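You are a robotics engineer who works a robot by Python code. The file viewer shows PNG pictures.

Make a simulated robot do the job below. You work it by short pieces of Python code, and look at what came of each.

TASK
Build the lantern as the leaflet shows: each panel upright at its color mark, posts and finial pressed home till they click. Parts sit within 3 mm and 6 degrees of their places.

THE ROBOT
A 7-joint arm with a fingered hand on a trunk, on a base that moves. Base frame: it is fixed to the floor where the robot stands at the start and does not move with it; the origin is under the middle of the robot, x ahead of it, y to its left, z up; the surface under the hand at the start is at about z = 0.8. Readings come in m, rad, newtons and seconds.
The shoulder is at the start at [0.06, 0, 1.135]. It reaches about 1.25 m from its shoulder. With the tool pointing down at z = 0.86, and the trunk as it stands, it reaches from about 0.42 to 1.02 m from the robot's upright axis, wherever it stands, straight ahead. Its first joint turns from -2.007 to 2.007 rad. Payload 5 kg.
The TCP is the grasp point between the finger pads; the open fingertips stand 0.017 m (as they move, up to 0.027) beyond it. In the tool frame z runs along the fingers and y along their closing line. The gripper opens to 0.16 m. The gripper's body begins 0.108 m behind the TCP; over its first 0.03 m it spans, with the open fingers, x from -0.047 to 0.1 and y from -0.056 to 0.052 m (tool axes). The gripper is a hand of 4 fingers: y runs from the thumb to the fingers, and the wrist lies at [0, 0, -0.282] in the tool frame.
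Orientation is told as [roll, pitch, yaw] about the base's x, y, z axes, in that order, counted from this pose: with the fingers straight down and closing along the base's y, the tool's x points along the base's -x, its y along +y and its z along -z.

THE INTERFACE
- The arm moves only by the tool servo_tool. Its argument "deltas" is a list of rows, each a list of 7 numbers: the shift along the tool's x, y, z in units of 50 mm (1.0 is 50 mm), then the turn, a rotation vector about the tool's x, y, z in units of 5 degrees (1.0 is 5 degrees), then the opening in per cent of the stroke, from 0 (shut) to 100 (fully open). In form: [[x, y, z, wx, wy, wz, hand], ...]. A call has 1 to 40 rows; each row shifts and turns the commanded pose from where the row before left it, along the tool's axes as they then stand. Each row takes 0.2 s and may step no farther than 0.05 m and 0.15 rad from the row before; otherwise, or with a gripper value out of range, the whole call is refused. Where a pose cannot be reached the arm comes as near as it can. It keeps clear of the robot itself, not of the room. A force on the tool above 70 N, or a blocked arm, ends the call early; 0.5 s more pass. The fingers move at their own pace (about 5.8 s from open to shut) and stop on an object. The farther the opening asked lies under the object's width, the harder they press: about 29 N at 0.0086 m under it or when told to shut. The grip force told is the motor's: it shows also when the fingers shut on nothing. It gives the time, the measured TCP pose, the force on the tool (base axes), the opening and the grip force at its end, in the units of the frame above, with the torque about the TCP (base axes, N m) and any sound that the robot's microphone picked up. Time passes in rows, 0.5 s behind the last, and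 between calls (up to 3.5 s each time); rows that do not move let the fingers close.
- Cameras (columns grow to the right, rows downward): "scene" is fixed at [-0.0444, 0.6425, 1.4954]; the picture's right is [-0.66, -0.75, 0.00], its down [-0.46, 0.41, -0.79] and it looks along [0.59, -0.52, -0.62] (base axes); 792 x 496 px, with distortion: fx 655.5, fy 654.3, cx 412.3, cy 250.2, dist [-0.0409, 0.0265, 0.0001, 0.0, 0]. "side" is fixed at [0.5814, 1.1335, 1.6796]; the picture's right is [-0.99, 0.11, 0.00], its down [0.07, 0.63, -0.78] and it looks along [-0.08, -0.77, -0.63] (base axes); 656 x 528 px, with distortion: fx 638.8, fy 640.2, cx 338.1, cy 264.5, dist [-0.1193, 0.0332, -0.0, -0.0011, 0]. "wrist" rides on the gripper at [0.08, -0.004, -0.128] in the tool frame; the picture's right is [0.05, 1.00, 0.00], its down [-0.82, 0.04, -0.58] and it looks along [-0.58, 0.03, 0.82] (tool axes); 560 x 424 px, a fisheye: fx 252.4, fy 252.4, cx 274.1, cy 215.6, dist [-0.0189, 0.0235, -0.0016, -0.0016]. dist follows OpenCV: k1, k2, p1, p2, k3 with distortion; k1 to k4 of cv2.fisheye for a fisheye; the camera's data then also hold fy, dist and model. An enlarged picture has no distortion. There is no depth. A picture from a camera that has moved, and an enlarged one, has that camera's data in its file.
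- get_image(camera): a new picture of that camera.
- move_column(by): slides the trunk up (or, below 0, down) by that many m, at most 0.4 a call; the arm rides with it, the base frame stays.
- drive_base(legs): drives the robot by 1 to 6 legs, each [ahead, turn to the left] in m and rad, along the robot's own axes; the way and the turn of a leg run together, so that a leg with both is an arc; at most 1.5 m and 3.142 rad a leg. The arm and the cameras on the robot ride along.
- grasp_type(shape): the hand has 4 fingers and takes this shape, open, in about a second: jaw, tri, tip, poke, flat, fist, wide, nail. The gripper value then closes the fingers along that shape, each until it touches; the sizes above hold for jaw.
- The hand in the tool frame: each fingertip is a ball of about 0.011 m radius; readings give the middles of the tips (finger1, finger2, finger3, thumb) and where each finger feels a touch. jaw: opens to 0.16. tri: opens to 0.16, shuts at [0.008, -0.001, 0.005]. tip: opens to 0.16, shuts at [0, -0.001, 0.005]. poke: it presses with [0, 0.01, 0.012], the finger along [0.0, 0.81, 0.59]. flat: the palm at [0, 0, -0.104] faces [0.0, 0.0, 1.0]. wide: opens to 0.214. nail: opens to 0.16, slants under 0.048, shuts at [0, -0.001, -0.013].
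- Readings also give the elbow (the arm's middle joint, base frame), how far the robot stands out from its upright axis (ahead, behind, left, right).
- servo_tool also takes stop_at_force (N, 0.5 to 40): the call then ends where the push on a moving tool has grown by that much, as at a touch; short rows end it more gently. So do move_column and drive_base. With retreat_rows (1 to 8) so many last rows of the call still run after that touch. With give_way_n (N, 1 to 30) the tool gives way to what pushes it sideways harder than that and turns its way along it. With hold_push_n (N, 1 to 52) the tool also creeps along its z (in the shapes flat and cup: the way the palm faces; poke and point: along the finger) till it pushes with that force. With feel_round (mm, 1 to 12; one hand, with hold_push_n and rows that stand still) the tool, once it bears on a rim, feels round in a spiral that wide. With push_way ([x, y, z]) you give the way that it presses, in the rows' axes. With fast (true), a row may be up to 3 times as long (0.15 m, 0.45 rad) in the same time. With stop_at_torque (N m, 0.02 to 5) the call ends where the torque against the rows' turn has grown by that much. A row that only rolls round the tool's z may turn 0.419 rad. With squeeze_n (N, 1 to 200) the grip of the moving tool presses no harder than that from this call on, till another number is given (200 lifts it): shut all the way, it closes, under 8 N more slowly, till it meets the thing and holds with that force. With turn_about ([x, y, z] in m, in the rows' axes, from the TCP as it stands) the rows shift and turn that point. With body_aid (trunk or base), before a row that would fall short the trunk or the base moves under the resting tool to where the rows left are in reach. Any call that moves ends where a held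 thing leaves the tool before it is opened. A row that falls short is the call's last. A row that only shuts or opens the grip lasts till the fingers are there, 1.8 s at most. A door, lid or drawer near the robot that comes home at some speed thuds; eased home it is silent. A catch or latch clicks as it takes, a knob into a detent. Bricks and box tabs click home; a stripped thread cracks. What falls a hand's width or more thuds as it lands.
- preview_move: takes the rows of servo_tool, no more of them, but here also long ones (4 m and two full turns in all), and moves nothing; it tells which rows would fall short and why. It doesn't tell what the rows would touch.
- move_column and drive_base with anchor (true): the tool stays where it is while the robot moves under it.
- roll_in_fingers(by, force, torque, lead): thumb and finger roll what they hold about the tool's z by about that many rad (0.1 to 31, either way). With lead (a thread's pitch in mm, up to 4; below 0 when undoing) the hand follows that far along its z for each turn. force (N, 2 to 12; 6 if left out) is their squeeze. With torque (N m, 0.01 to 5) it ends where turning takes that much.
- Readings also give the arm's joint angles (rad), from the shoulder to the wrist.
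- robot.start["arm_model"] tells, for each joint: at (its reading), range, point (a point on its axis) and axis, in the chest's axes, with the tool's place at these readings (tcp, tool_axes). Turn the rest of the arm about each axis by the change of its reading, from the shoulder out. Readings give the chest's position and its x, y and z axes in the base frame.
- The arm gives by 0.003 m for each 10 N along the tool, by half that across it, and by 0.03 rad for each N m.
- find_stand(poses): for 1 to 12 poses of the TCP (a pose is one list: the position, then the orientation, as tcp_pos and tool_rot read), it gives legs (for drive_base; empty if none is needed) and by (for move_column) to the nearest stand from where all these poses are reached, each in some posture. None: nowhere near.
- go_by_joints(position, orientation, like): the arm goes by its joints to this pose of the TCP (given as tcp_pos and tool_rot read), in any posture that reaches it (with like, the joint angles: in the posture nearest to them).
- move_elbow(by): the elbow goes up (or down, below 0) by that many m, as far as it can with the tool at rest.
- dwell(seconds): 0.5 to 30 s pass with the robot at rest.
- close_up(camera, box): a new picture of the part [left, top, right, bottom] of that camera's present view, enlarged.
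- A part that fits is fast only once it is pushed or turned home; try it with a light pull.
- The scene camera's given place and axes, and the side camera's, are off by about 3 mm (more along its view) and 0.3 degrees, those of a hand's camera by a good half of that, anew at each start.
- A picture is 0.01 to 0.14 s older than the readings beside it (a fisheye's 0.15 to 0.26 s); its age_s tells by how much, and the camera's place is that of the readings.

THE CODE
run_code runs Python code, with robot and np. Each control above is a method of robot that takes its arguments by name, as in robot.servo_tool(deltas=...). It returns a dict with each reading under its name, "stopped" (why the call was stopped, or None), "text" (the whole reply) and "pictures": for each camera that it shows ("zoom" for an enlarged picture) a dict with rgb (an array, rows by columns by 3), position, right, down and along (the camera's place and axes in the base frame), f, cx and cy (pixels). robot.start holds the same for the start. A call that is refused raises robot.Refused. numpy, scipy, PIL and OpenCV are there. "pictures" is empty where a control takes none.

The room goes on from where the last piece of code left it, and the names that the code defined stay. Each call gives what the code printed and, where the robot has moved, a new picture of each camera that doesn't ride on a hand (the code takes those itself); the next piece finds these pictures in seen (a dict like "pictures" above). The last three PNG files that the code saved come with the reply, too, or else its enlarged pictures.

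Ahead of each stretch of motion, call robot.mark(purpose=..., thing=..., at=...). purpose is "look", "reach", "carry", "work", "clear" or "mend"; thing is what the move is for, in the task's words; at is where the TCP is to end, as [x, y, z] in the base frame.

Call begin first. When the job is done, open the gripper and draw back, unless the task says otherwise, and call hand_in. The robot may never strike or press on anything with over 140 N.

Request:
begin()

```text
The code runs in /workdir/runs/start0.
time_s: 0.0
tcp_pos: [0.3939, 0.5027, 1.08]
tool_rot: [0.0, 0.001, 0.0]
contact_force: [-0.3, -0.2, 0.2]
wrist_torque: [0.01, -0.04, -0.04]
grip_width: 0.1599
grasp_force: 0.1
shape: jaw
fingertips: [[0.0299, 0.0894, 0.0069], [-0.0004, 0.09, 0.0074], [-0.0296, 0.0902, 0.0068], [0.0003, -0.0925, 0.0037]]
joint angles: [-0.719, 0.344, 0.323, 1.859, -0.133, 0.958, -0.469]
elbow: [0.2077, 0.146, 1.5924]
trunk travel left (down, up): [-0.49, 0.5]
robot x, y, heading: [0.0046, 0.0013, 0.003]
stands out: [0.456, 0.31, 0.605, 0.35]
chest position: [0.0001, -0.0002, 1.1352]
chest axes: [[1.0, 0.0, 0.0], [0.0, 1.0, -0.0002], [0.0, 0.0002, 1.0]]
at 0 s; pictures: scene, side
```

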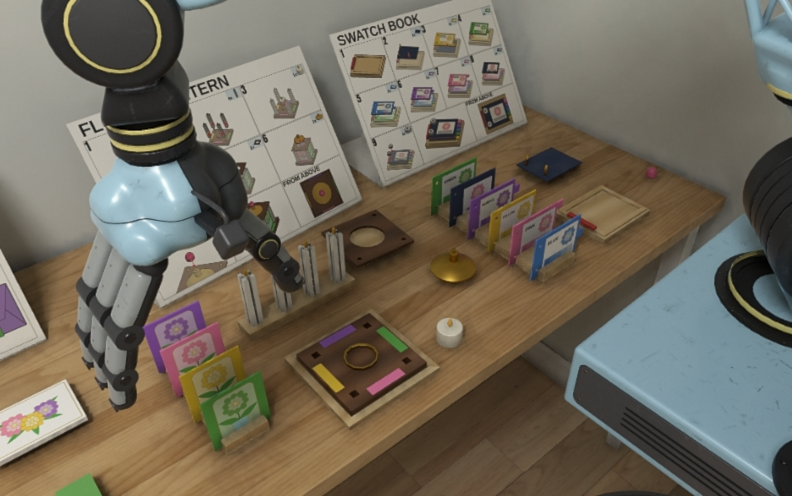

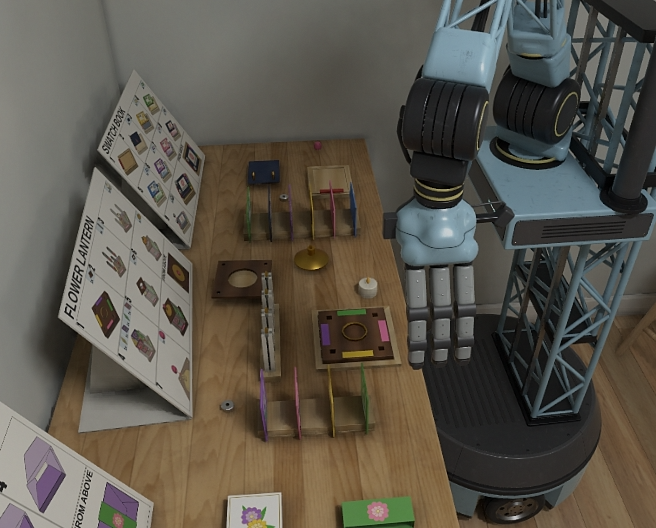

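```python
from PIL import Image
import cv2, json
print(robot.start.keys())
for k,v in robot.start['pictures'].items():
    print(k,{a:(b if a!='rgb' else b.shape) for a,b in v.items()})
print(robot.start['arm_model'])
r=robot.close_up(camera='side',box=[50,160,210,420])
print(r['text'])
z=r['pictures']['zoom']; print({a:(b if a!='rgb' else b.shape) for a,b in z.items()})
Image.fromarray(z['rgb']).save('a.png')
r=robot.close_up(camera='scene',box=[60,40,380,310])
Image.fromarray(r['pictures']['zoom']['rgb']).save('b.png')
r=robot.get_image(camera='wrist')
Image.fromarray(r['pictures']['wrist']['rgb']).save('c.png')
```

```text
dict_keys(['stopped', 'text', 'time_s', 'tcp_pos', 'tool_rot', 'contact_force', 'wrist_torque', 'grip_width', 'grasp_force', 'shape', 'fingertips', 'joint angles', 'elbow', 'trunk travel left (down, up)', 'robot x, y, heading', 'stands out', 'chest position', 'chest axes', 'pictures', 'arm_model'])
scene {'position': array([-0.0444,  0.6425,  1.4954]), 'right': array([-0.6648, -0.747 ,  0.    ]), 'down': array([-0.4605,  0.4098, -0.7874]), 'along': array([ 0.5882, -0.5235, -0.6164]), 'f': 655.5, 'cx': 412.3, 'cy': 250.2, 'fy': 654.3, 'dist': array([-0.0409,  0.0265,  0.0001,  0.    ,  0.    ]), 'model': 'radial', 'age_s': 0.119, 'rgb': (496, 792, 3)}
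wrist {'position': array([0.3145, 0.4973, 1.2086]), 'right': array([-0.0514,  0.9987, -0.0023]), 'down': array([0.8156, 0.0434, 0.5769]), 'along': array([ 0.5762,  0.0277, -0.8168]), 'f': 252.4, 'cx': 274.1, 'cy': 215.6, 'fy': 252.4, 'dist': array([-0.0189,  0.0235, -0.0016, -0.0016]), 'model': 'fisheye', 'age_s': 0.227, 'rgb': (424, 560, 3)}
side {'position': array([0.5814, 1.1335, 1.6796]), 'right': array([-0.9944,  0.1061,  0.    ]), 'down': array([ 0.0668,  0.626 , -0.777 ]), 'along': array([-0.0824, -0.7726, -0.6295]), 'f': 638.8, 'cx': 338.1, 'cy': 264.5, 'fy': 640.2, 'dist': array([-0.1193,  0.0332, -0.    , -0.0011,  0.    ]), 'model': 'radial', 'age_s': 0.103, 'rgb': (528, 656, 3)}
{'at': [-0.71855, 0.34453, 0.32376, 1.85895, -0.13212, 0.95888, -0.47019], 'range': [[-1.95477, 1.95477], [-0.31416, 2.70526], [-2.56563, 2.56563], [0.03491, 2.56563], [-2.86234, 2.86234], [-2.00713, 2.00713], [-3.00197, 3.00197]], 'point': [[0.06, -0.0003, -0.0999], [0.0599, -0.0003, 0.0001], [0.098, 0.033, 0.141], [0.2068, 0.1463, 0.4562], [0.2777, 0.2733, 0.4066], [0.394, 0.5019, 0.2266], [0.394, 0.5019, 0.1566]], 'axis': [[0.0, 0.0002, -1.0], [-0.6583, 0.7528, 0.0002], [0.2542, 0.2221, 0.9413], [-0.8495, 0.5165, 0.1075], [0.3711, 0.7298, -0.5742], [-0.8915, 0.4531, -0.0003], [0.0004, 0.0001, -1.0]], 'slides': [False, False, False, False, False, False, False], 'tcp': [0.3941, 0.502, -0.0551], 'tool_axes': [[-1.0, 0.0001, -0.0004], [0.0001, 1.0, 0.0001], [0.0004, 0.0001, -1.0]]}
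1.98 times; it has an f, cx and cy of its own
{'position': array([0.5814, 1.1335, 1.6796]), 'right': array([-0.9944,  0.1061,  0.    ]), 'down': array([ 0.0668,  0.626 , -0.777 ]), 'along': array([-0.0824, -0.7726, -0.6295]), 'f': 1261.8, 'cx': 702.6, 'cy': 211.4, 'age_s': 0.103, 'rgb': (527, 656, 3)}
at 0 s; pictures: a.png, b.png, c.png
```

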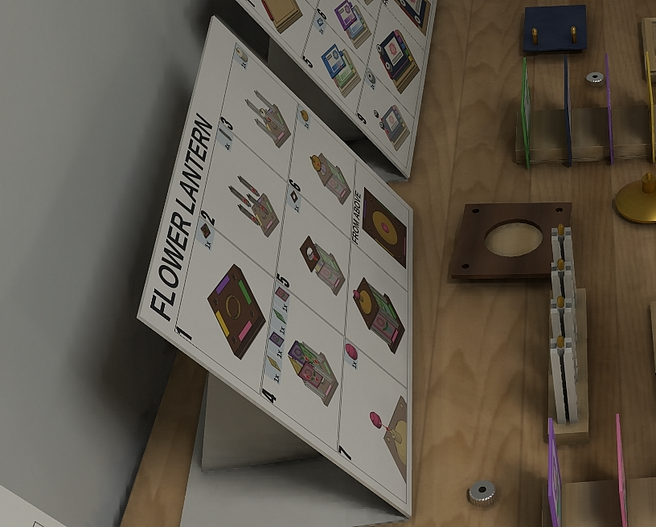

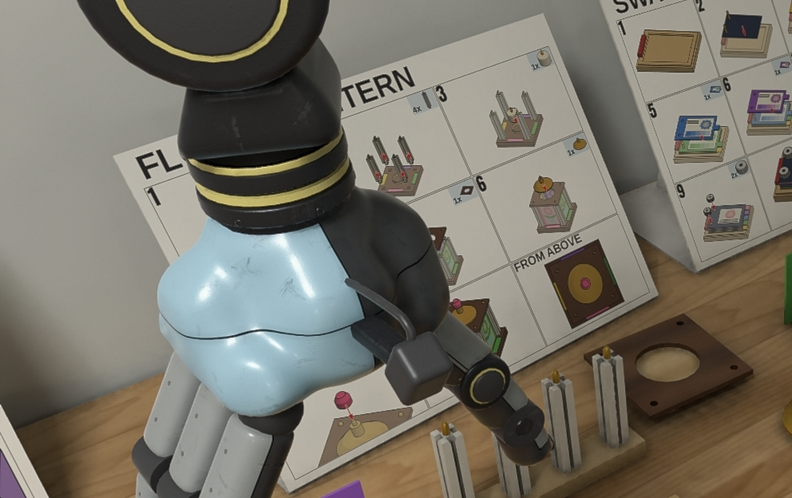

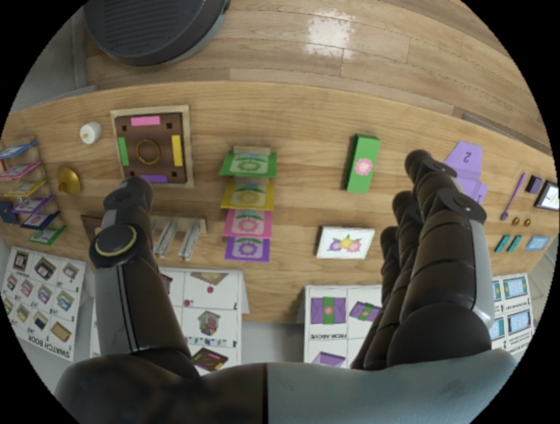

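```python
def zoom(cam,box):
    return robot.close_up(camera=cam,box=[float(b) for b in box])['pictures']['zoom']
def Rcam(p): return np.stack([p['right'],p['down'],p['along']],1)
def orth(R):
    u,s,v=np.linalg.svd(R); return u@v
def ray(p,uv):
    uv=np.array(uv,float)
    K=np.array([[p['f'],0,p['cx']],[0,p.get('fy',p['f']),p['cy']],[0,0,1]])
    if p.get('model')=='fisheye':
        xy=cv2.fisheye.undistortPoints(uv.reshape(1,1,2),K,np.array(p['dist'],float))[0,0]
    elif p.get('model')=='radial':
        xy=cv2.undistortPoints(uv.reshape(1,1,2),K,np.array(p['dist'],float))[0,0]
    else:
        xy=np.array([(uv[0]-K[0,2])/K[0,0],(uv[1]-K[1,2])/K[1,1]])
    d=orth(Rcam(p))@np.array([xy[0],xy[1],1.]); return np.array(p['position'],float),d/np.linalg.norm(d)
def proj(p,X):
    X=np.atleast_2d(np.array(X,float)); c=(X-p['position'])@orth(Rcam(p))
    K=np.array([[p['f'],0,p['cx']],[0,p.get('fy',p['f']),p['cy']],[0,0,1]])
    if p.get('model')=='fisheye':
        uv=cv2.fisheye.projectPoints(c.reshape(-1,1,3),np.zeros(3),np.zeros(3),K,np.array(p['dist'],float))[0][:,0]
    elif p.get('model')=='radial':
        uv=cv2.projectPoints(c.reshape(-1,1,3),np.zeros(3),np.zeros(3),K,np.array(p['dist'],float))[0][:,0]
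    else:
        uv=c[:,:2]/c[:,2:]*[K[0,0],K[1,1]]+[K[0,2],K[1,2]]
    return uv
def onz(p,uv,z):
    o,d=ray(p,uv); return o+d*(z-o[2])/d[2]
def tri(*a):
    A=np.zeros((3,3));b=np.zeros(3);rs=[]
    for p,uv in a:
        o,d=ray(p,uv);M=np.eye(3)-np.outer(d,d);A+=M;b+=M@o;rs.append((o,M))
    X=np.linalg.solve(A,b); return X,[float(np.linalg.norm(M@(X-o))) for o,M in rs]
def save(p,n): Image.fromarray(p['rgb'] if isinstance(p,dict) else p).save(n)
np.set_printoptions(precision=4,suppress=True)
S0=robot.start['pictures']['scene'];D0=robot.start['pictures']['side']
TL,e=tri((S0,(67,124)),(D0,(58,319)));print(TL,e)
TR,e=tri((S0,(301,47)),(D0,(95,167)));print(TR,e)
BR,e=tri((S0,(362,201)),(D0,(192,263)));print(BR,e)
BL,e=tri((S0,(163,307)),(D0,(192,416)));print(BL,e)
def mosaic(cam,p0,O,U,V,W,H,nx,ny):
    out=np.zeros((H,W,3),np.uint8)
    for i in range(nx):
        for j in range(ny):
            x0,x1=W*i//nx,W*(i+1)//nx;y0,y1=H*j//ny,H*(j+1)//ny
            xs,ys=np.meshgrid(np.arange(x0,x1),np.arange(y0,y1))
            X=O+(xs.reshape(-1,1)/W)*U+(ys.reshape(-1,1)/H)*V
            uv=proj(p0,X[::37])
            hh,ww=p0['rgb'].shape[:2]
            z=zoom(cam,[max(0,uv[:,0].min()-3),max(0,uv[:,1].min()-3),min(ww,uv[:,0].max()+3),min(hh,uv[:,1].max()+3)])
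            uv=proj(z,X).reshape(y1-y0,x1-x0,2).astype(np.float32)
            out[y0:y1,x0:x1]=cv2.remap(z['rgb'],uv[...,0],uv[...,1],cv2.INTER_CUBIC)
    return out
m=mosaic('side',D0,TL,TR-TL,BL-TL,1800,1500,3,3)
save(m[:700],'a.png');save(m[550:1100],'b.png');save(m[1000:],'c.png')
```

```text
[0.9088 0.4542 1.0651] [0.003092166207398846, 0.003092166207398869]
[0.9341 0.036  1.0664] [7.204186979928115e-05, 7.204186979896985e-05]
[0.7828 0.032  0.8124] [0.00103263903916823, 0.001032639039168286]
[0.7567 0.4417 0.8099] [0.001481967167948479, 0.0014819671679485854]
at 0 s; pictures: a.png, b.png, c.png
```

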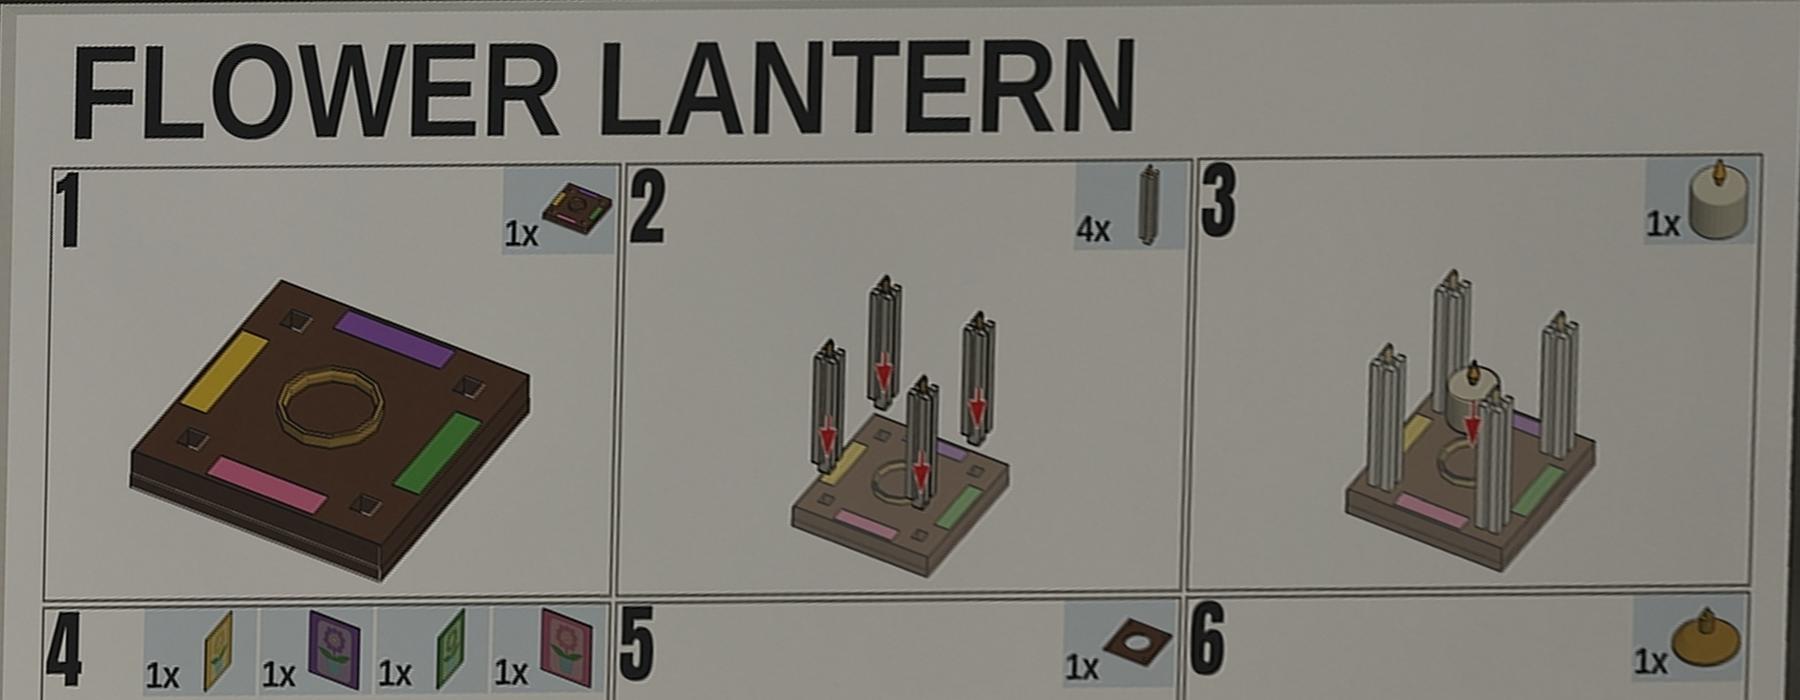

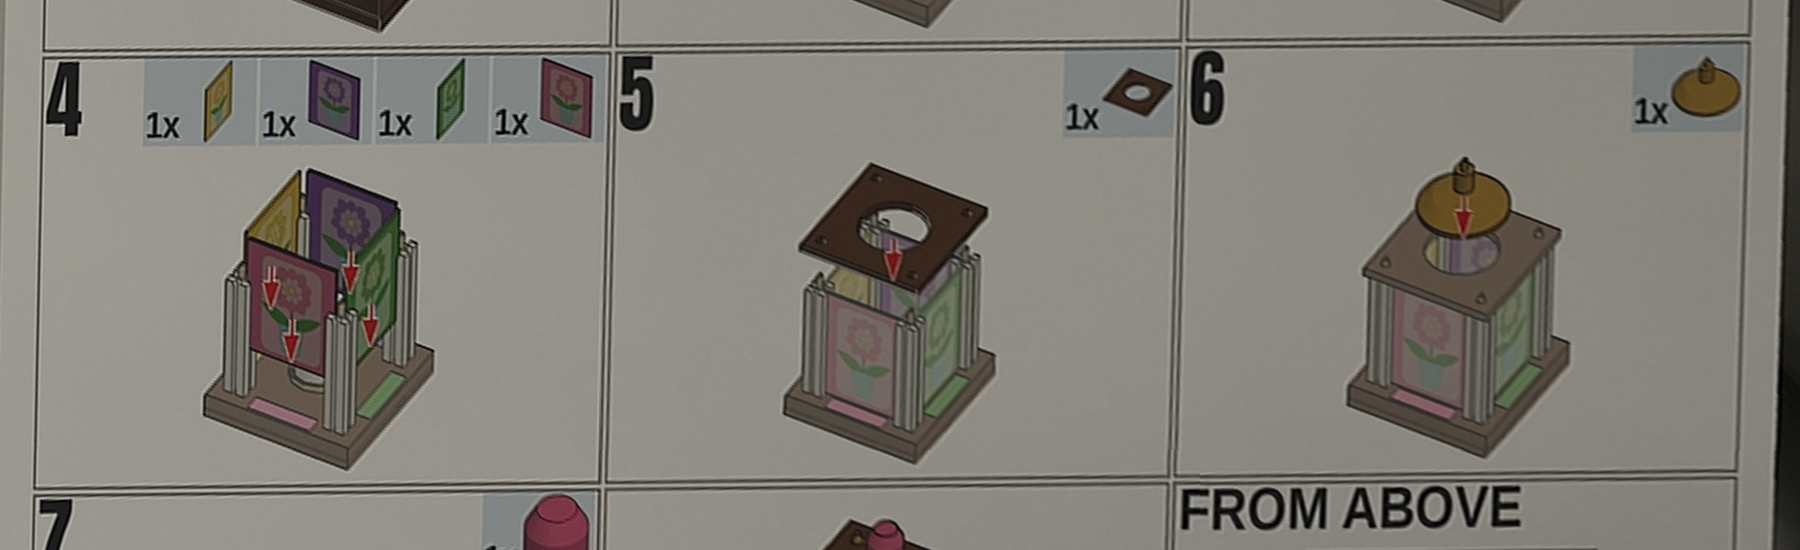

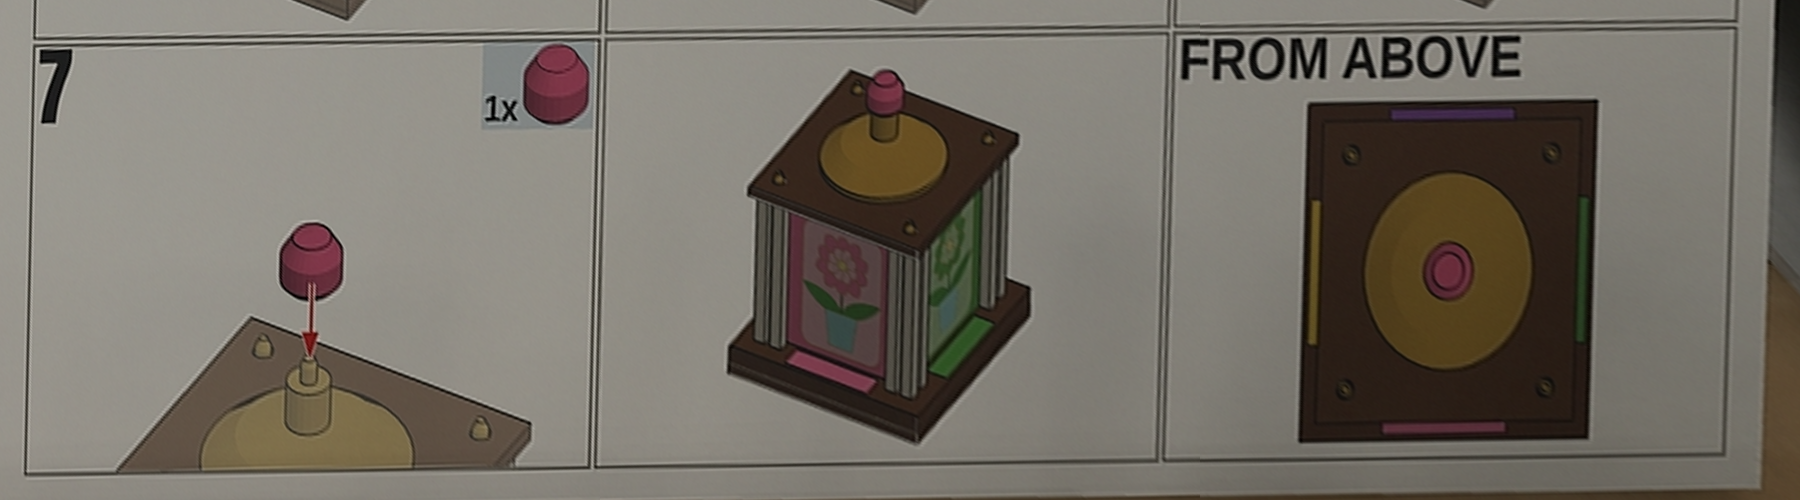

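```python
Zb_s=zoom('scene',[280,300,450,430]);save(Zb_s,'a.png')
Zb_d=zoom('side',[305,290,410,380]);save(Zb_d,'b.png')
Zb_w=zoom('wrist',[100,95,205,195]);save(Zb_w,'c.png')
print({a:(b if a!='rgb' else b.shape) for a,b in Zb_w.items()})
```

```text
{'position': array([0.3145, 0.4973, 1.2086]), 'right': array([-0.0514,  0.9987, -0.0023]), 'down': array([0.8156, 0.0434, 0.5769]), 'along': array([ 0.5762,  0.0277, -0.8168]), 'f': 878.8, 'cx': 807.5, 'cy': 596.6, 'age_s': 0.227, 'rgb': (560, 560, 3)}
at 0 s; pictures: a.png, b.png, c.png
```

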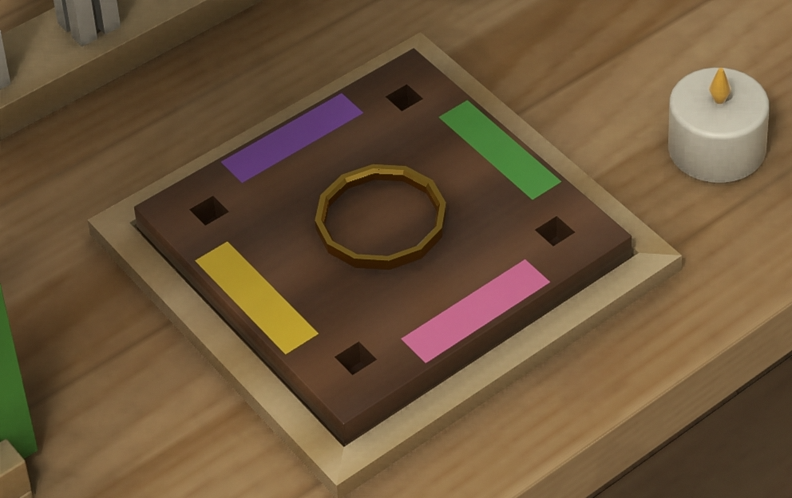

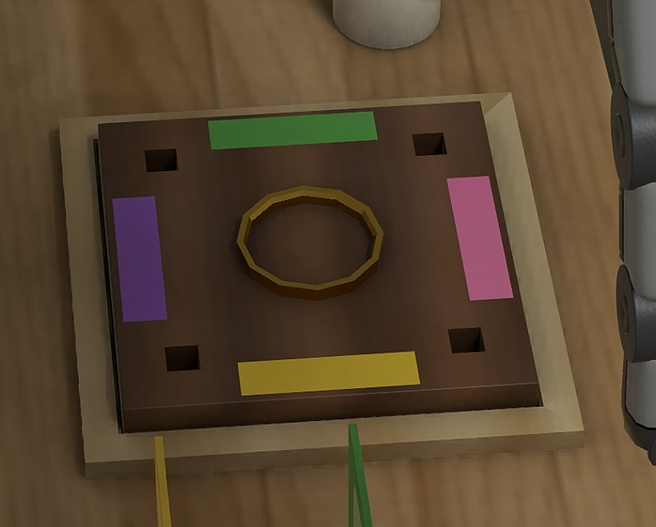

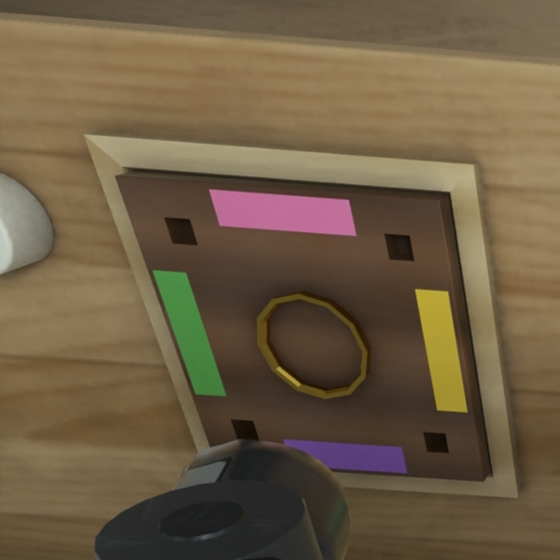

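```python
Zp_s=zoom('scene',[225,215,365,345]);save(Zp_s,'a.png')
Zp_d=zoom('side',[220,262,320,385]);save(Zp_d,'b.png')
Zp_w=zoom('wrist',[130,200,220,275]);save(Zp_w,'c.png')
```

```text
at 0 s; pictures: a.png, b.png, c.png
```

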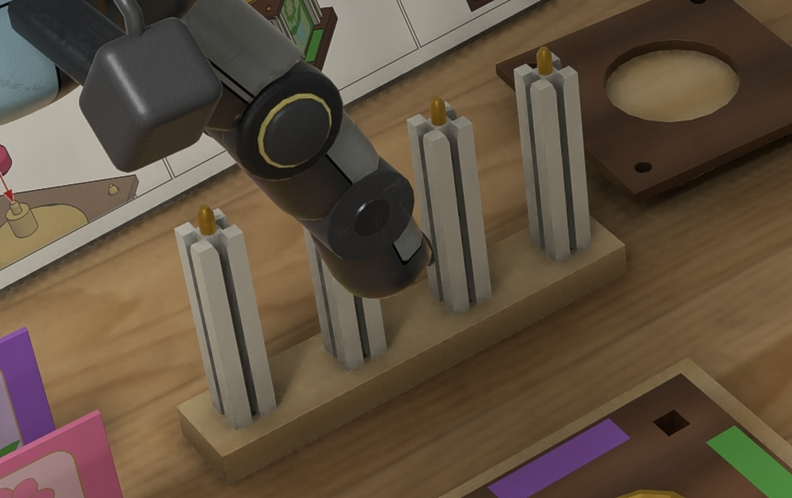

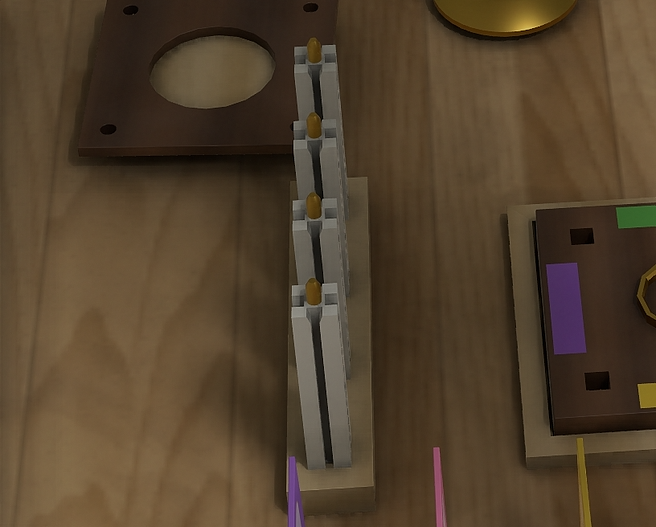

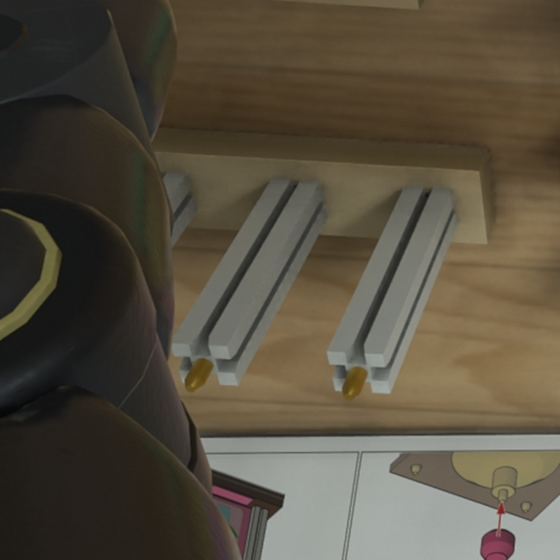

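```python
Zn_s=zoom('scene',[130,295,290,465]);save(Zn_s,'a.png')
Zn_d=zoom('side',[250,355,385,450]);save(Zn_d,'b.png')
Zn_w=zoom('wrist',[205,138,295,270]);save(Zn_w,'c.png')
```

```text
at 0 s; pictures: a.png, b.png, c.png
```

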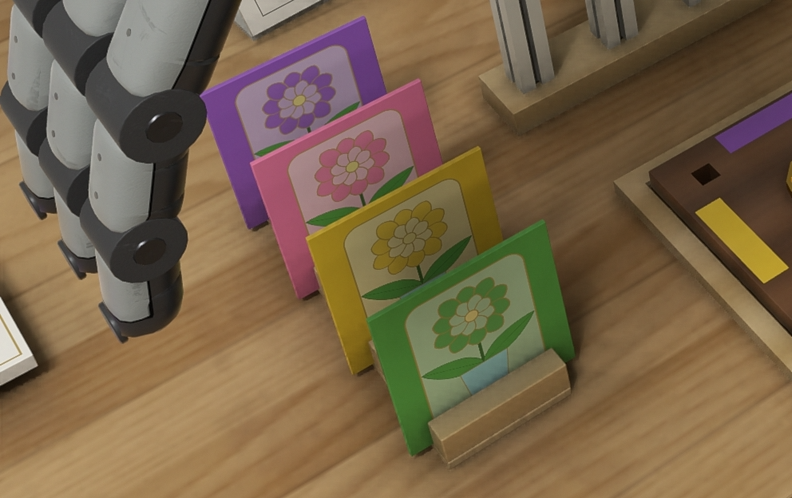

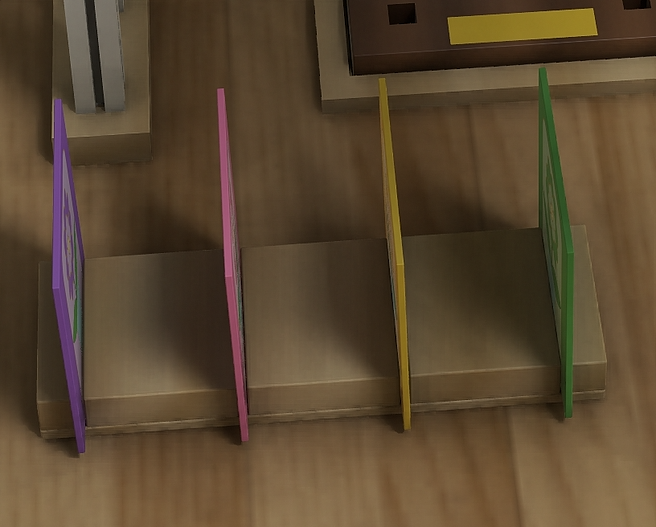

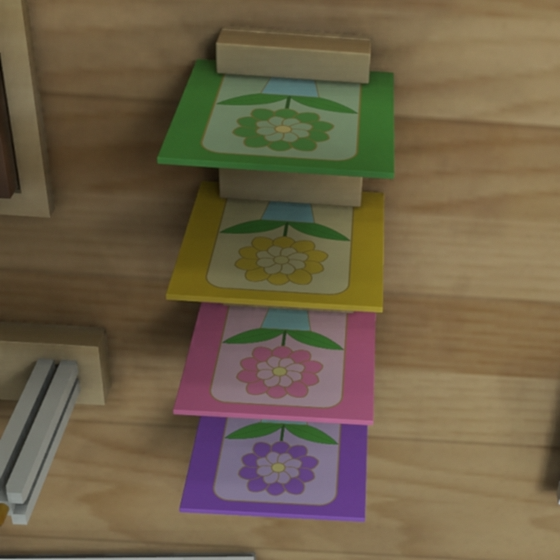

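```python
Zc_s=zoom('scene',[405,240,505,355]);save(Zc_s,'a.png')
Zc_d=zoom('side',[285,235,390,305]);save(Zc_d,'b.png')
Zf_s=zoom('scene',[620,150,690,195]);Zf_d=zoom('side',[290,125,345,170]);
save(np.hstack([Zf_s['rgb'][:490],Zf_d['rgb'][:490]]),'c.png')
```

```text
at 0 s; pictures: a.png, b.png, c.png
```

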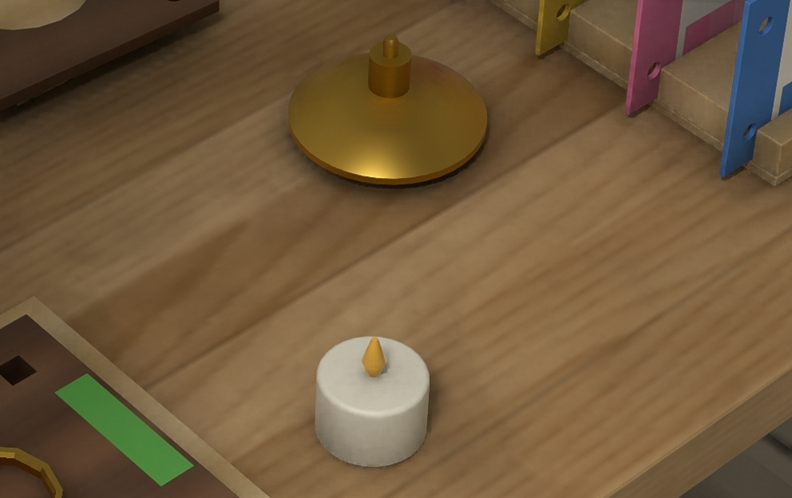

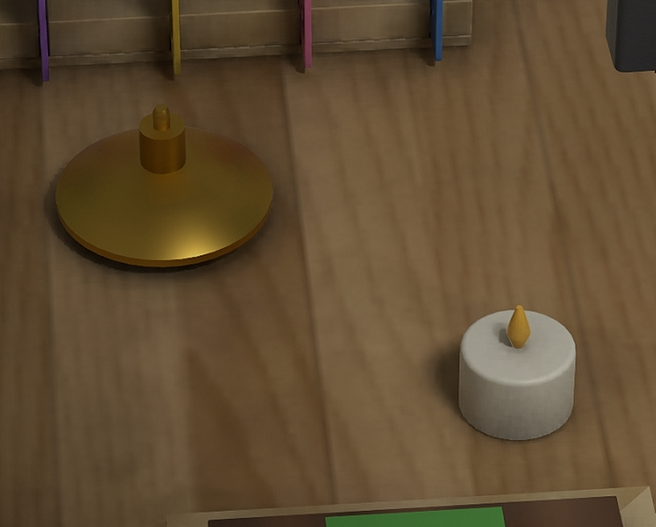

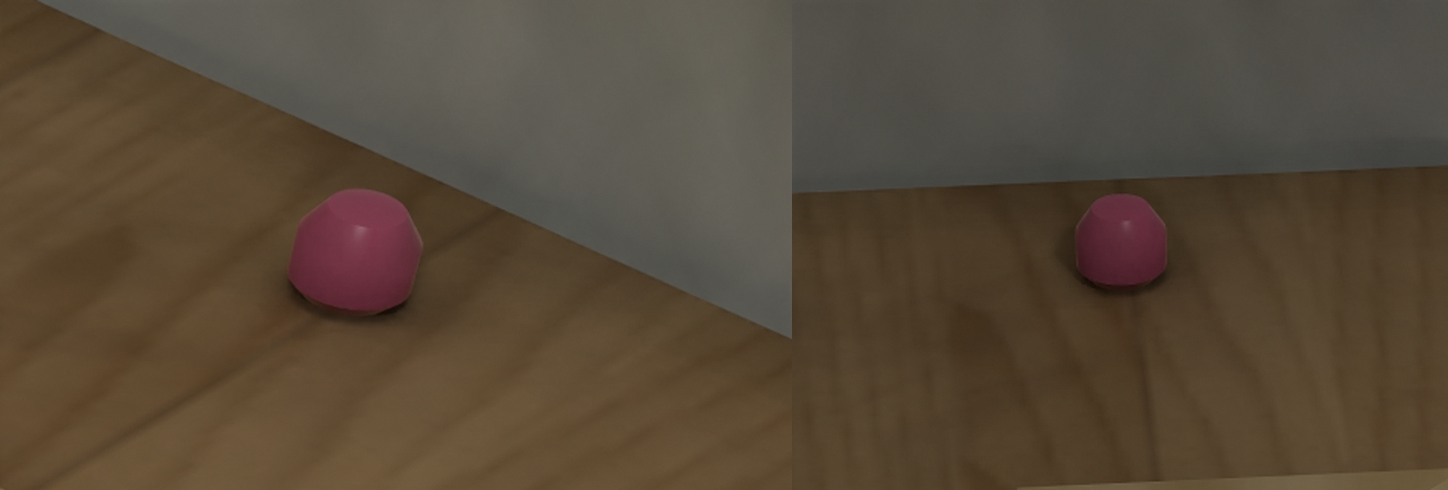

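```python
OBS={
'h_pg':[(Zb_s,(404.5,97.5)),(Zb_d,(161,160)),(Zb_w,(245.5,430))],  # purple-green
'h_py':[(Zb_s,(209.5,210.5)),(Zb_d,(182.5,358)),(Zb_w,(435.5,442.5))],
'h_ky':[(Zb_s,(355.5,358)),(Zb_d,(466.5,340)),(Zb_w,(399,247))],
'h_kg':[(Zb_s,(555,231)),(Zb_d,(429.5,144)),(Zb_w,(181,231))],
'b_pg':[(Zb_s,(414,48)),(Zb_d,(98,124))],
'b_py':[(Zb_s,(135,207)),(Zb_d,(123,409)),(Zb_w,(484,479))],
'b_ky':[(Zb_s,(343,425)),(Zb_d,(538,382)),(Zb_w,(440,195))],
'b_kg':[(Zb_s,(631,237)),(Zb_d,(480,101)),(Zb_w,(116,175))],
'pin1':[(Zp_s,(205.5,206)),(Zp_d,(313.5,279)),(Zp_w,(350,397))],
'pin2':[(Zp_d,(314,193)),(Zp_w,(189,390))],
'pin3':[(Zp_s,(437,98)),(Zp_d,(314,113))],
'pin4':[(Zp_s,(543.5,47.5)),(Zp_d,(314,38))],
'g_L':[(Zn_s,(369,319)),(Zn_d,(570,252)),(Zn_w,(394,173))],
'g_R':[(Zn_s,(543.5,222)),(Zn_d,(542,69)),(Zn_w,(159,161))],
'y_L':[(Zn_s,(307,238)),(Zn_d,(400,264)),(Zn_w,(383,307))],
'y_R':[(Zn_s,(480,148)),(Zn_d,(382,79)),(Zn_w,(167,297))],
'k_L':[(Zn_s,(252,163)),(Zn_d,(229,277)),(Zn_w,(374,420))],
'k_R':[(Zn_s,(419,80)),(Zn_d,(221,89)),(Zn_w,(174,412))],
'p_L':[(Zn_s,(202,95)),(Zn_d,(56,289)),(Zn_w,(365,518))],
'p_R':[(Zn_s,(364,17)),(Zn_d,(58,99)),(Zn_w,(181,510))],
'g_Lb':[(Zn_s,(413,455)),(Zn_d,(568,418))],
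'y_Lb':[(Zn_s,(354,374)),(Zn_d,(407,430))],
'k_Lb':[(Zn_s,(300,298)),(Zn_d,(245,442))],
'p_Lb':[(Zn_s,(249,229)),(Zn_d,(82,454))],
'flame':[(Zc_s,(374.5,338)),(Zc_d,(519.5,306.5))],
'cap_pin':[(Zc_s,(391,36)),(Zc_d,(161.5,105))],
'fin_top':[(Zf_s,(366,206)),(Zf_d,(1121-792,208))],
}
for k,v in OBS.items():
    X,e=tri(*v);print(k,X,np.array(e)*1000, tri(*v[:2])[0])
Zr_s=zoom('scene',[315,195,425,275]);save(Zr_s,'a.png')
Zr_d=zoom('side',[200,248,290,312]);save(Zr_d,'b.png')
Zt_d=zoom('side',[250,318,280,348]);save(Zt_d,'c.png')
```

```text
h_pg [0.5041 0.2412 0.825 ] [1.8665 1.8659 1.3066] [0.5045 0.2421 0.8254]
h_py [0.5061 0.3296 0.8241] [2.0643 2.1905 1.3772] [0.5064 0.3306 0.8249]
h_ky [0.4167 0.332  0.8251] [2.1274 2.3656 1.5736] [0.4172 0.3331 0.8256]
h_kg [0.4147 0.2438 0.826 ] [1.7998 2.1241 1.4425] [0.4152 0.2445 0.8261]
b_pg [0.5238 0.222  0.8249] [1.6996 1.6996] [0.5238 0.222  0.8249]
b_py [0.5261 0.3484 0.8229] [2.4062 1.6678 1.648 ] [0.5267 0.3493 0.8239]
b_ky [0.3967 0.3524 0.8251] [2.5257 2.0005 2.348 ] [0.3979 0.3531 0.8254]
b_kg [0.3945 0.2255 0.8263] [1.6431 1.8726 1.3959] [0.3951 0.226  0.8263]
pin1 [0.6207 0.3567 0.9231] [1.8276 1.6521 0.418 ] [0.6207 0.357  0.9235]
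pin2 [0.6194 0.3067 0.9223] [1.1405 1.1405] [0.6194 0.3067 0.9223]
pin3 [0.6184 0.2589 0.9242] [1.2977 1.2977] [0.6184 0.2589 0.9242]
pin4 [0.6174 0.2099 0.9248] [1.1839 1.1839] [0.6174 0.2099 0.9248]
g_L [0.4695 0.508  0.8979] [2.9705 2.1983 1.2692] [0.4701 0.5083 0.8986]
g_R [0.4681 0.4297 0.8982] [1.9108 2.1275 0.8825] [0.4682 0.4305 0.8988]
y_L [0.5243 0.5071 0.8978] [2.8409 2.0356 1.2569] [0.5247 0.5076 0.8987]
y_R [0.5227 0.4283 0.898 ] [1.9556 2.1539 0.6366] [0.5227 0.4289 0.8985]
k_L [0.579  0.506  0.8975] [3.0323 2.1864 1.0899] [0.5793 0.5062 0.8982]
k_R [0.5773 0.4274 0.8983] [1.8466 2.0609 0.8278] [0.5772 0.4282 0.899 ]
p_L [0.6339 0.5046 0.897 ] [2.588  2.1964 0.424 ] [0.6341 0.5045 0.8971]
p_R [0.6321 0.4262 0.8982] [1.83   1.7848 0.5358] [0.632  0.4267 0.8988]
g_Lb [0.4683 0.5083 0.811 ] [2.6893 2.6893] [0.4683 0.5083 0.811 ]
y_Lb [0.5229 0.5073 0.8108] [2.5475 2.5475] [0.5229 0.5073 0.8108]
k_Lb [0.5776 0.5061 0.8108] [2.6744 2.6744] [0.5776 0.5061 0.8108]
p_Lb [0.632  0.5053 0.8108] [2.43 2.43] [0.632  0.5053 0.8108]
flame [0.4173 0.1611 0.8517] [1.4348 1.4348] [0.4173 0.1611 0.8517]
cap_pin [0.5244 0.0482 0.8562] [0.9402 0.9402] [0.5244 0.0482 0.8562]
fin_top [ 0.4701 -0.4476  0.831 ] [0.5519 0.5519] [ 0.4701 -0.4476  0.831 ]
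at 0 s; pictures: a.png, b.png, c.png
```

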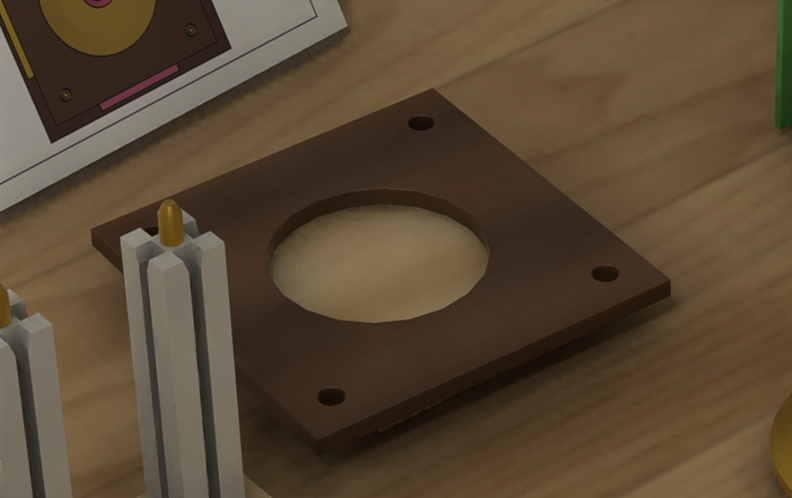

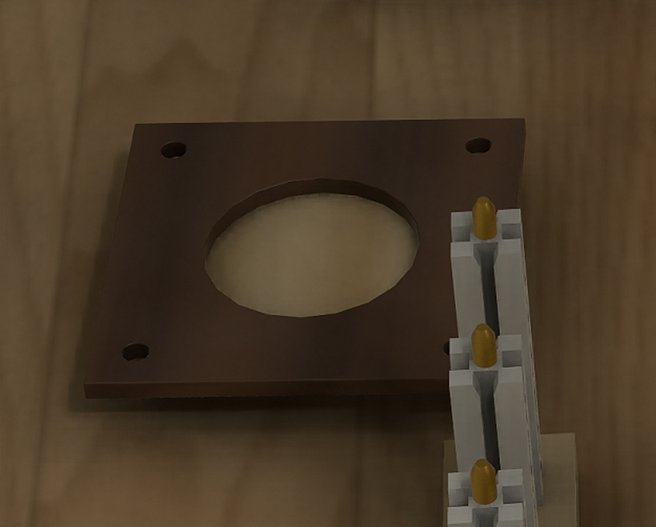

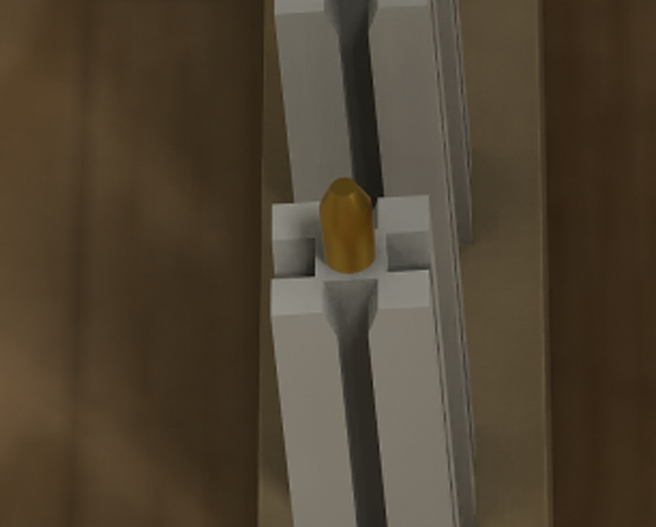

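```python
from scipy.spatial.transform import Rotation as Rot, Slerp
from scipy.optimize import least_squares
OBS.update({
'r_c1':[(Zr_s,(433,88.5)),(Zr_d,(134.5,124))],
'r_c2':[(Zr_s,(670.5,281)),(Zr_d,(525,118.5))],
'r_c4':[(Zr_s,(91.5,229.5)),(Zr_d,(84,384))],
'r_h1':[(Zr_s,(421,123)),(Zr_d,(173.5,150))],
'r_h2':[(Zr_s,(605.5,273.5)),(Zr_d,(478,146))],
})
def camname(p):
    if np.allclose(p['position'],S0['position'],atol=1e-3): return 0
    if np.allclose(p['position'],D0['position'],atol=1e-3): return 1
    return 2
CAL=np.zeros((3,6))
def cor(p,cal=None):
    if p.get('cor'): return p
    c=(CAL if cal is None else cal)[camname(p)]
    R=orth(Rcam(p));q=dict(p);q['position']=np.array(p['position'])+R@c[:3]
    R2=R@Rot.from_rotvec(c[3:]).as_matrix()
    q['right'],q['down'],q['along']=R2.T;q['cor']=True
    return q
LEVEL=[['h_pg','h_py','h_ky','h_kg','b_pg','b_py','b_ky','b_kg'],['pin1','pin2','pin3','pin4'],['g_L','g_R','y_L','y_R','k_L','k_R','p_L','p_R'],['g_Lb','y_Lb','k_Lb','p_Lb'],['r_c1','r_c2','r_c4','r_h1','r_h2']]
SQ=[['h_pg','h_py','h_ky','h_kg'],['b_pg','b_py','b_ky','b_kg']]
def BA(verbose=True):
    global CAL,PT
    names=list(OBS);X0=np.array([tri(*OBS[n])[0] for n in names]);ix={n:i for i,n in enumerate(names)}
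    wp=[]
    ob=[]
    for n in names:
        for p,uv in OBS[n]:
            c=camname(p);w=-1
            if c==2:
                key=tuple(np.round(p['position'],4))
                if key not in wp: wp.append(key)
                w=wp.index(key)
            o,d=ray(p,uv);R=orth(Rcam(p))
            ob.append((ix[n],c,w,o,R,R.T@d,p['f']/max((R.T@d)[2],.5)))
    I=np.array([o[0] for o in ob]);C=np.array([o[1] for o in ob]);W=np.array([o[2] for o in ob])
    O=np.array([o[3] for o in ob]);RR=np.array([o[4] for o in ob]);Dd=np.array([o[5] for o in ob]);F=np.minimum(np.array([o[6] for o in ob]),np.where(C==2,1500,4000))
    nw=len(wp)
    def res(x,split=False):
        cal=x[:18].reshape(3,6);wn=np.vstack([x[18:18+6*nw].reshape(nw,6),np.zeros(6)]);X=x[18+6*nw:].reshape(-1,3)
        c=cal[C]+wn[W]
        v=np.einsum('nij,ni->nj',RR,X[I]-O)-c[:,:3]
        v=Rot.from_rotvec(c[:,3:]).inv().apply(v);v/=np.linalg.norm(v,axis=1)[:,None]
        r0=(v-Dd)*F[:,None]/0.8
        if split: return r0
        r=[r0.ravel()]
        sg=np.array([[.002,.002,.004,.004,.004,.004]]*2+[[.0012,.0012,.0022,.0023,.0023,.0023]])
        r.append((cal/sg).ravel());r.append((wn[:-1]/[.0003,.0003,.0003,.0007,.0007,.0007]).ravel())
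        for L in LEVEL:
            z=np.array([X[ix[n],2] for n in L]);r.append((z-z.mean())/.0001)
        for q in SQ:
            P=np.array([X[ix[n],:2] for n in q]);E=np.roll(P,-1,0)-P
            r.append(((np.roll(E,-1,0)-E@np.array([[0,1],[-1,0]]))/.0001).ravel())
        return np.concatenate(r)
    s=least_squares(res,np.concatenate([np.zeros(18+6*nw),X0.ravel()]),x_scale=1e-3,loss='soft_l1',f_scale=2)
    CAL=s.x[:18].reshape(3,6);PT=dict(zip(names,s.x[18+6*nw:].reshape(-1,3)))
    r0=np.linalg.norm(res(s.x,True),axis=1)*.8
    print('cal',CAL*1000,'rms px',np.sqrt((r0**2).mean()),[(names[I[i]],int(C[i]),round(r0[i],1)) for i in np.argsort(-r0)[:5]]);print('wn',s.x[18:18+6*nw].reshape(nw,6)*1000)
    if verbose:
        for n in names: print(n,PT[n])
BA()
print(Zt_d['f'])
ztop=PT['pin1'][2]-0.012
for uv in [(272,317),(429,305),(272,205),(429,196),(322,281),(377,277),(339,333),(369,331),(316,258),(386,252),(320,225),(375,225)]:
    print(uv,onz(cor(Zt_d),uv,ztop))
print(tri((cor(Zp_s),(205,254)),(cor(Zt_d),(429,305))))
save(zoom('scene',[70,300,160,420]),'a.png');save(zoom('side',[400,260,480,370]),'b.png');save(zoom('wrist',[370,140,500,290]),'c.png')
```

```text
cal [[ 1.7608 -0.3759 -5.1882 -3.3558 -0.7442 -1.5138]
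 [-0.2946 -0.7258  4.2406 -0.7895 -0.2678 -0.7272]
 [ 0.7212  0.2418  2.1659  0.6794  0.2993  1.2711]] rms px 0.8442971629801791 [('b_ky', 2, np.float64(3.9)), ('b_py', 1, np.float64(1.9)), ('b_py', 2, np.float64(1.6)), ('g_R', 2, np.float64(1.6)), ('y_R', 2, np.float64(1.5))]
wn [[0.0433 0.015  0.0362 0.0623 0.0277 0.1139]]
h_pg [0.5043 0.2406 0.8219]
h_py [0.506  0.3299 0.8219]
h_ky [0.4168 0.3316 0.8219]
h_kg [0.415  0.2424 0.8219]
b_pg [0.5232 0.221  0.8219]
b_py [0.5257 0.3494 0.8219]
b_ky [0.3973 0.3519 0.8219]
b_kg [0.3948 0.2235 0.8219]
pin1 [0.6201 0.3577 0.9222]
pin2 [0.6192 0.3078 0.9222]
pin3 [0.6181 0.2587 0.9222]
pin4 [0.6174 0.2092 0.9222]
g_L [0.4693 0.5087 0.8969]
g_R [0.468  0.4303 0.8969]
y_L [0.5239 0.5079 0.8969]
y_R [0.5224 0.429  0.8969]
k_L [0.5783 0.507  0.8969]
k_R [0.577  0.428  0.8969]
p_L [0.6329 0.5057 0.8969]
p_R [0.6315 0.427  0.8969]
g_Lb [0.4674 0.5086 0.8092]
y_Lb [0.522  0.5077 0.8092]
k_Lb [0.5766 0.5067 0.8092]
p_Lb [0.631  0.506  0.8092]
flame [0.4171 0.1584 0.8475]
cap_pin [0.5245 0.0457 0.8523]
fin_top [ 0.4705 -0.4547  0.8253]
r_c1 [0.7239 0.0456 0.825 ]
r_c2 [0.6093 0.0553 0.825 ]
r_c4 [0.7332 0.1599 0.825 ]
r_h1 [0.7123 0.0593 0.825 ]
r_h2 [0.6234 0.0665 0.825 ]
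9424.1
(272, 317) [0.6298 0.3665 0.9102]
(429, 305) [0.612  0.3664 0.9102]
(272, 205) [0.6295 0.3485 0.9102]
(429, 196) [0.6116 0.3489 0.9102]
(322, 281) [0.624  0.3613 0.9102]
(377, 277) [0.6178 0.3613 0.9102]
(339, 333) [0.6223 0.3698 0.9102]
(369, 331) [0.6189 0.3698 0.9102]
(316, 258) [0.6247 0.3576 0.9102]
(386, 252) [0.6167 0.3574 0.9102]
(320, 225) [0.6241 0.3523 0.9102]
(375, 225) [0.6178 0.3529 0.9102]
(array([0.6121, 0.3646, 0.9085]), [9.60866610164022e-05, 9.608666101651568e-05])
at 0 s; pictures: a.png, b.png, c.png
```

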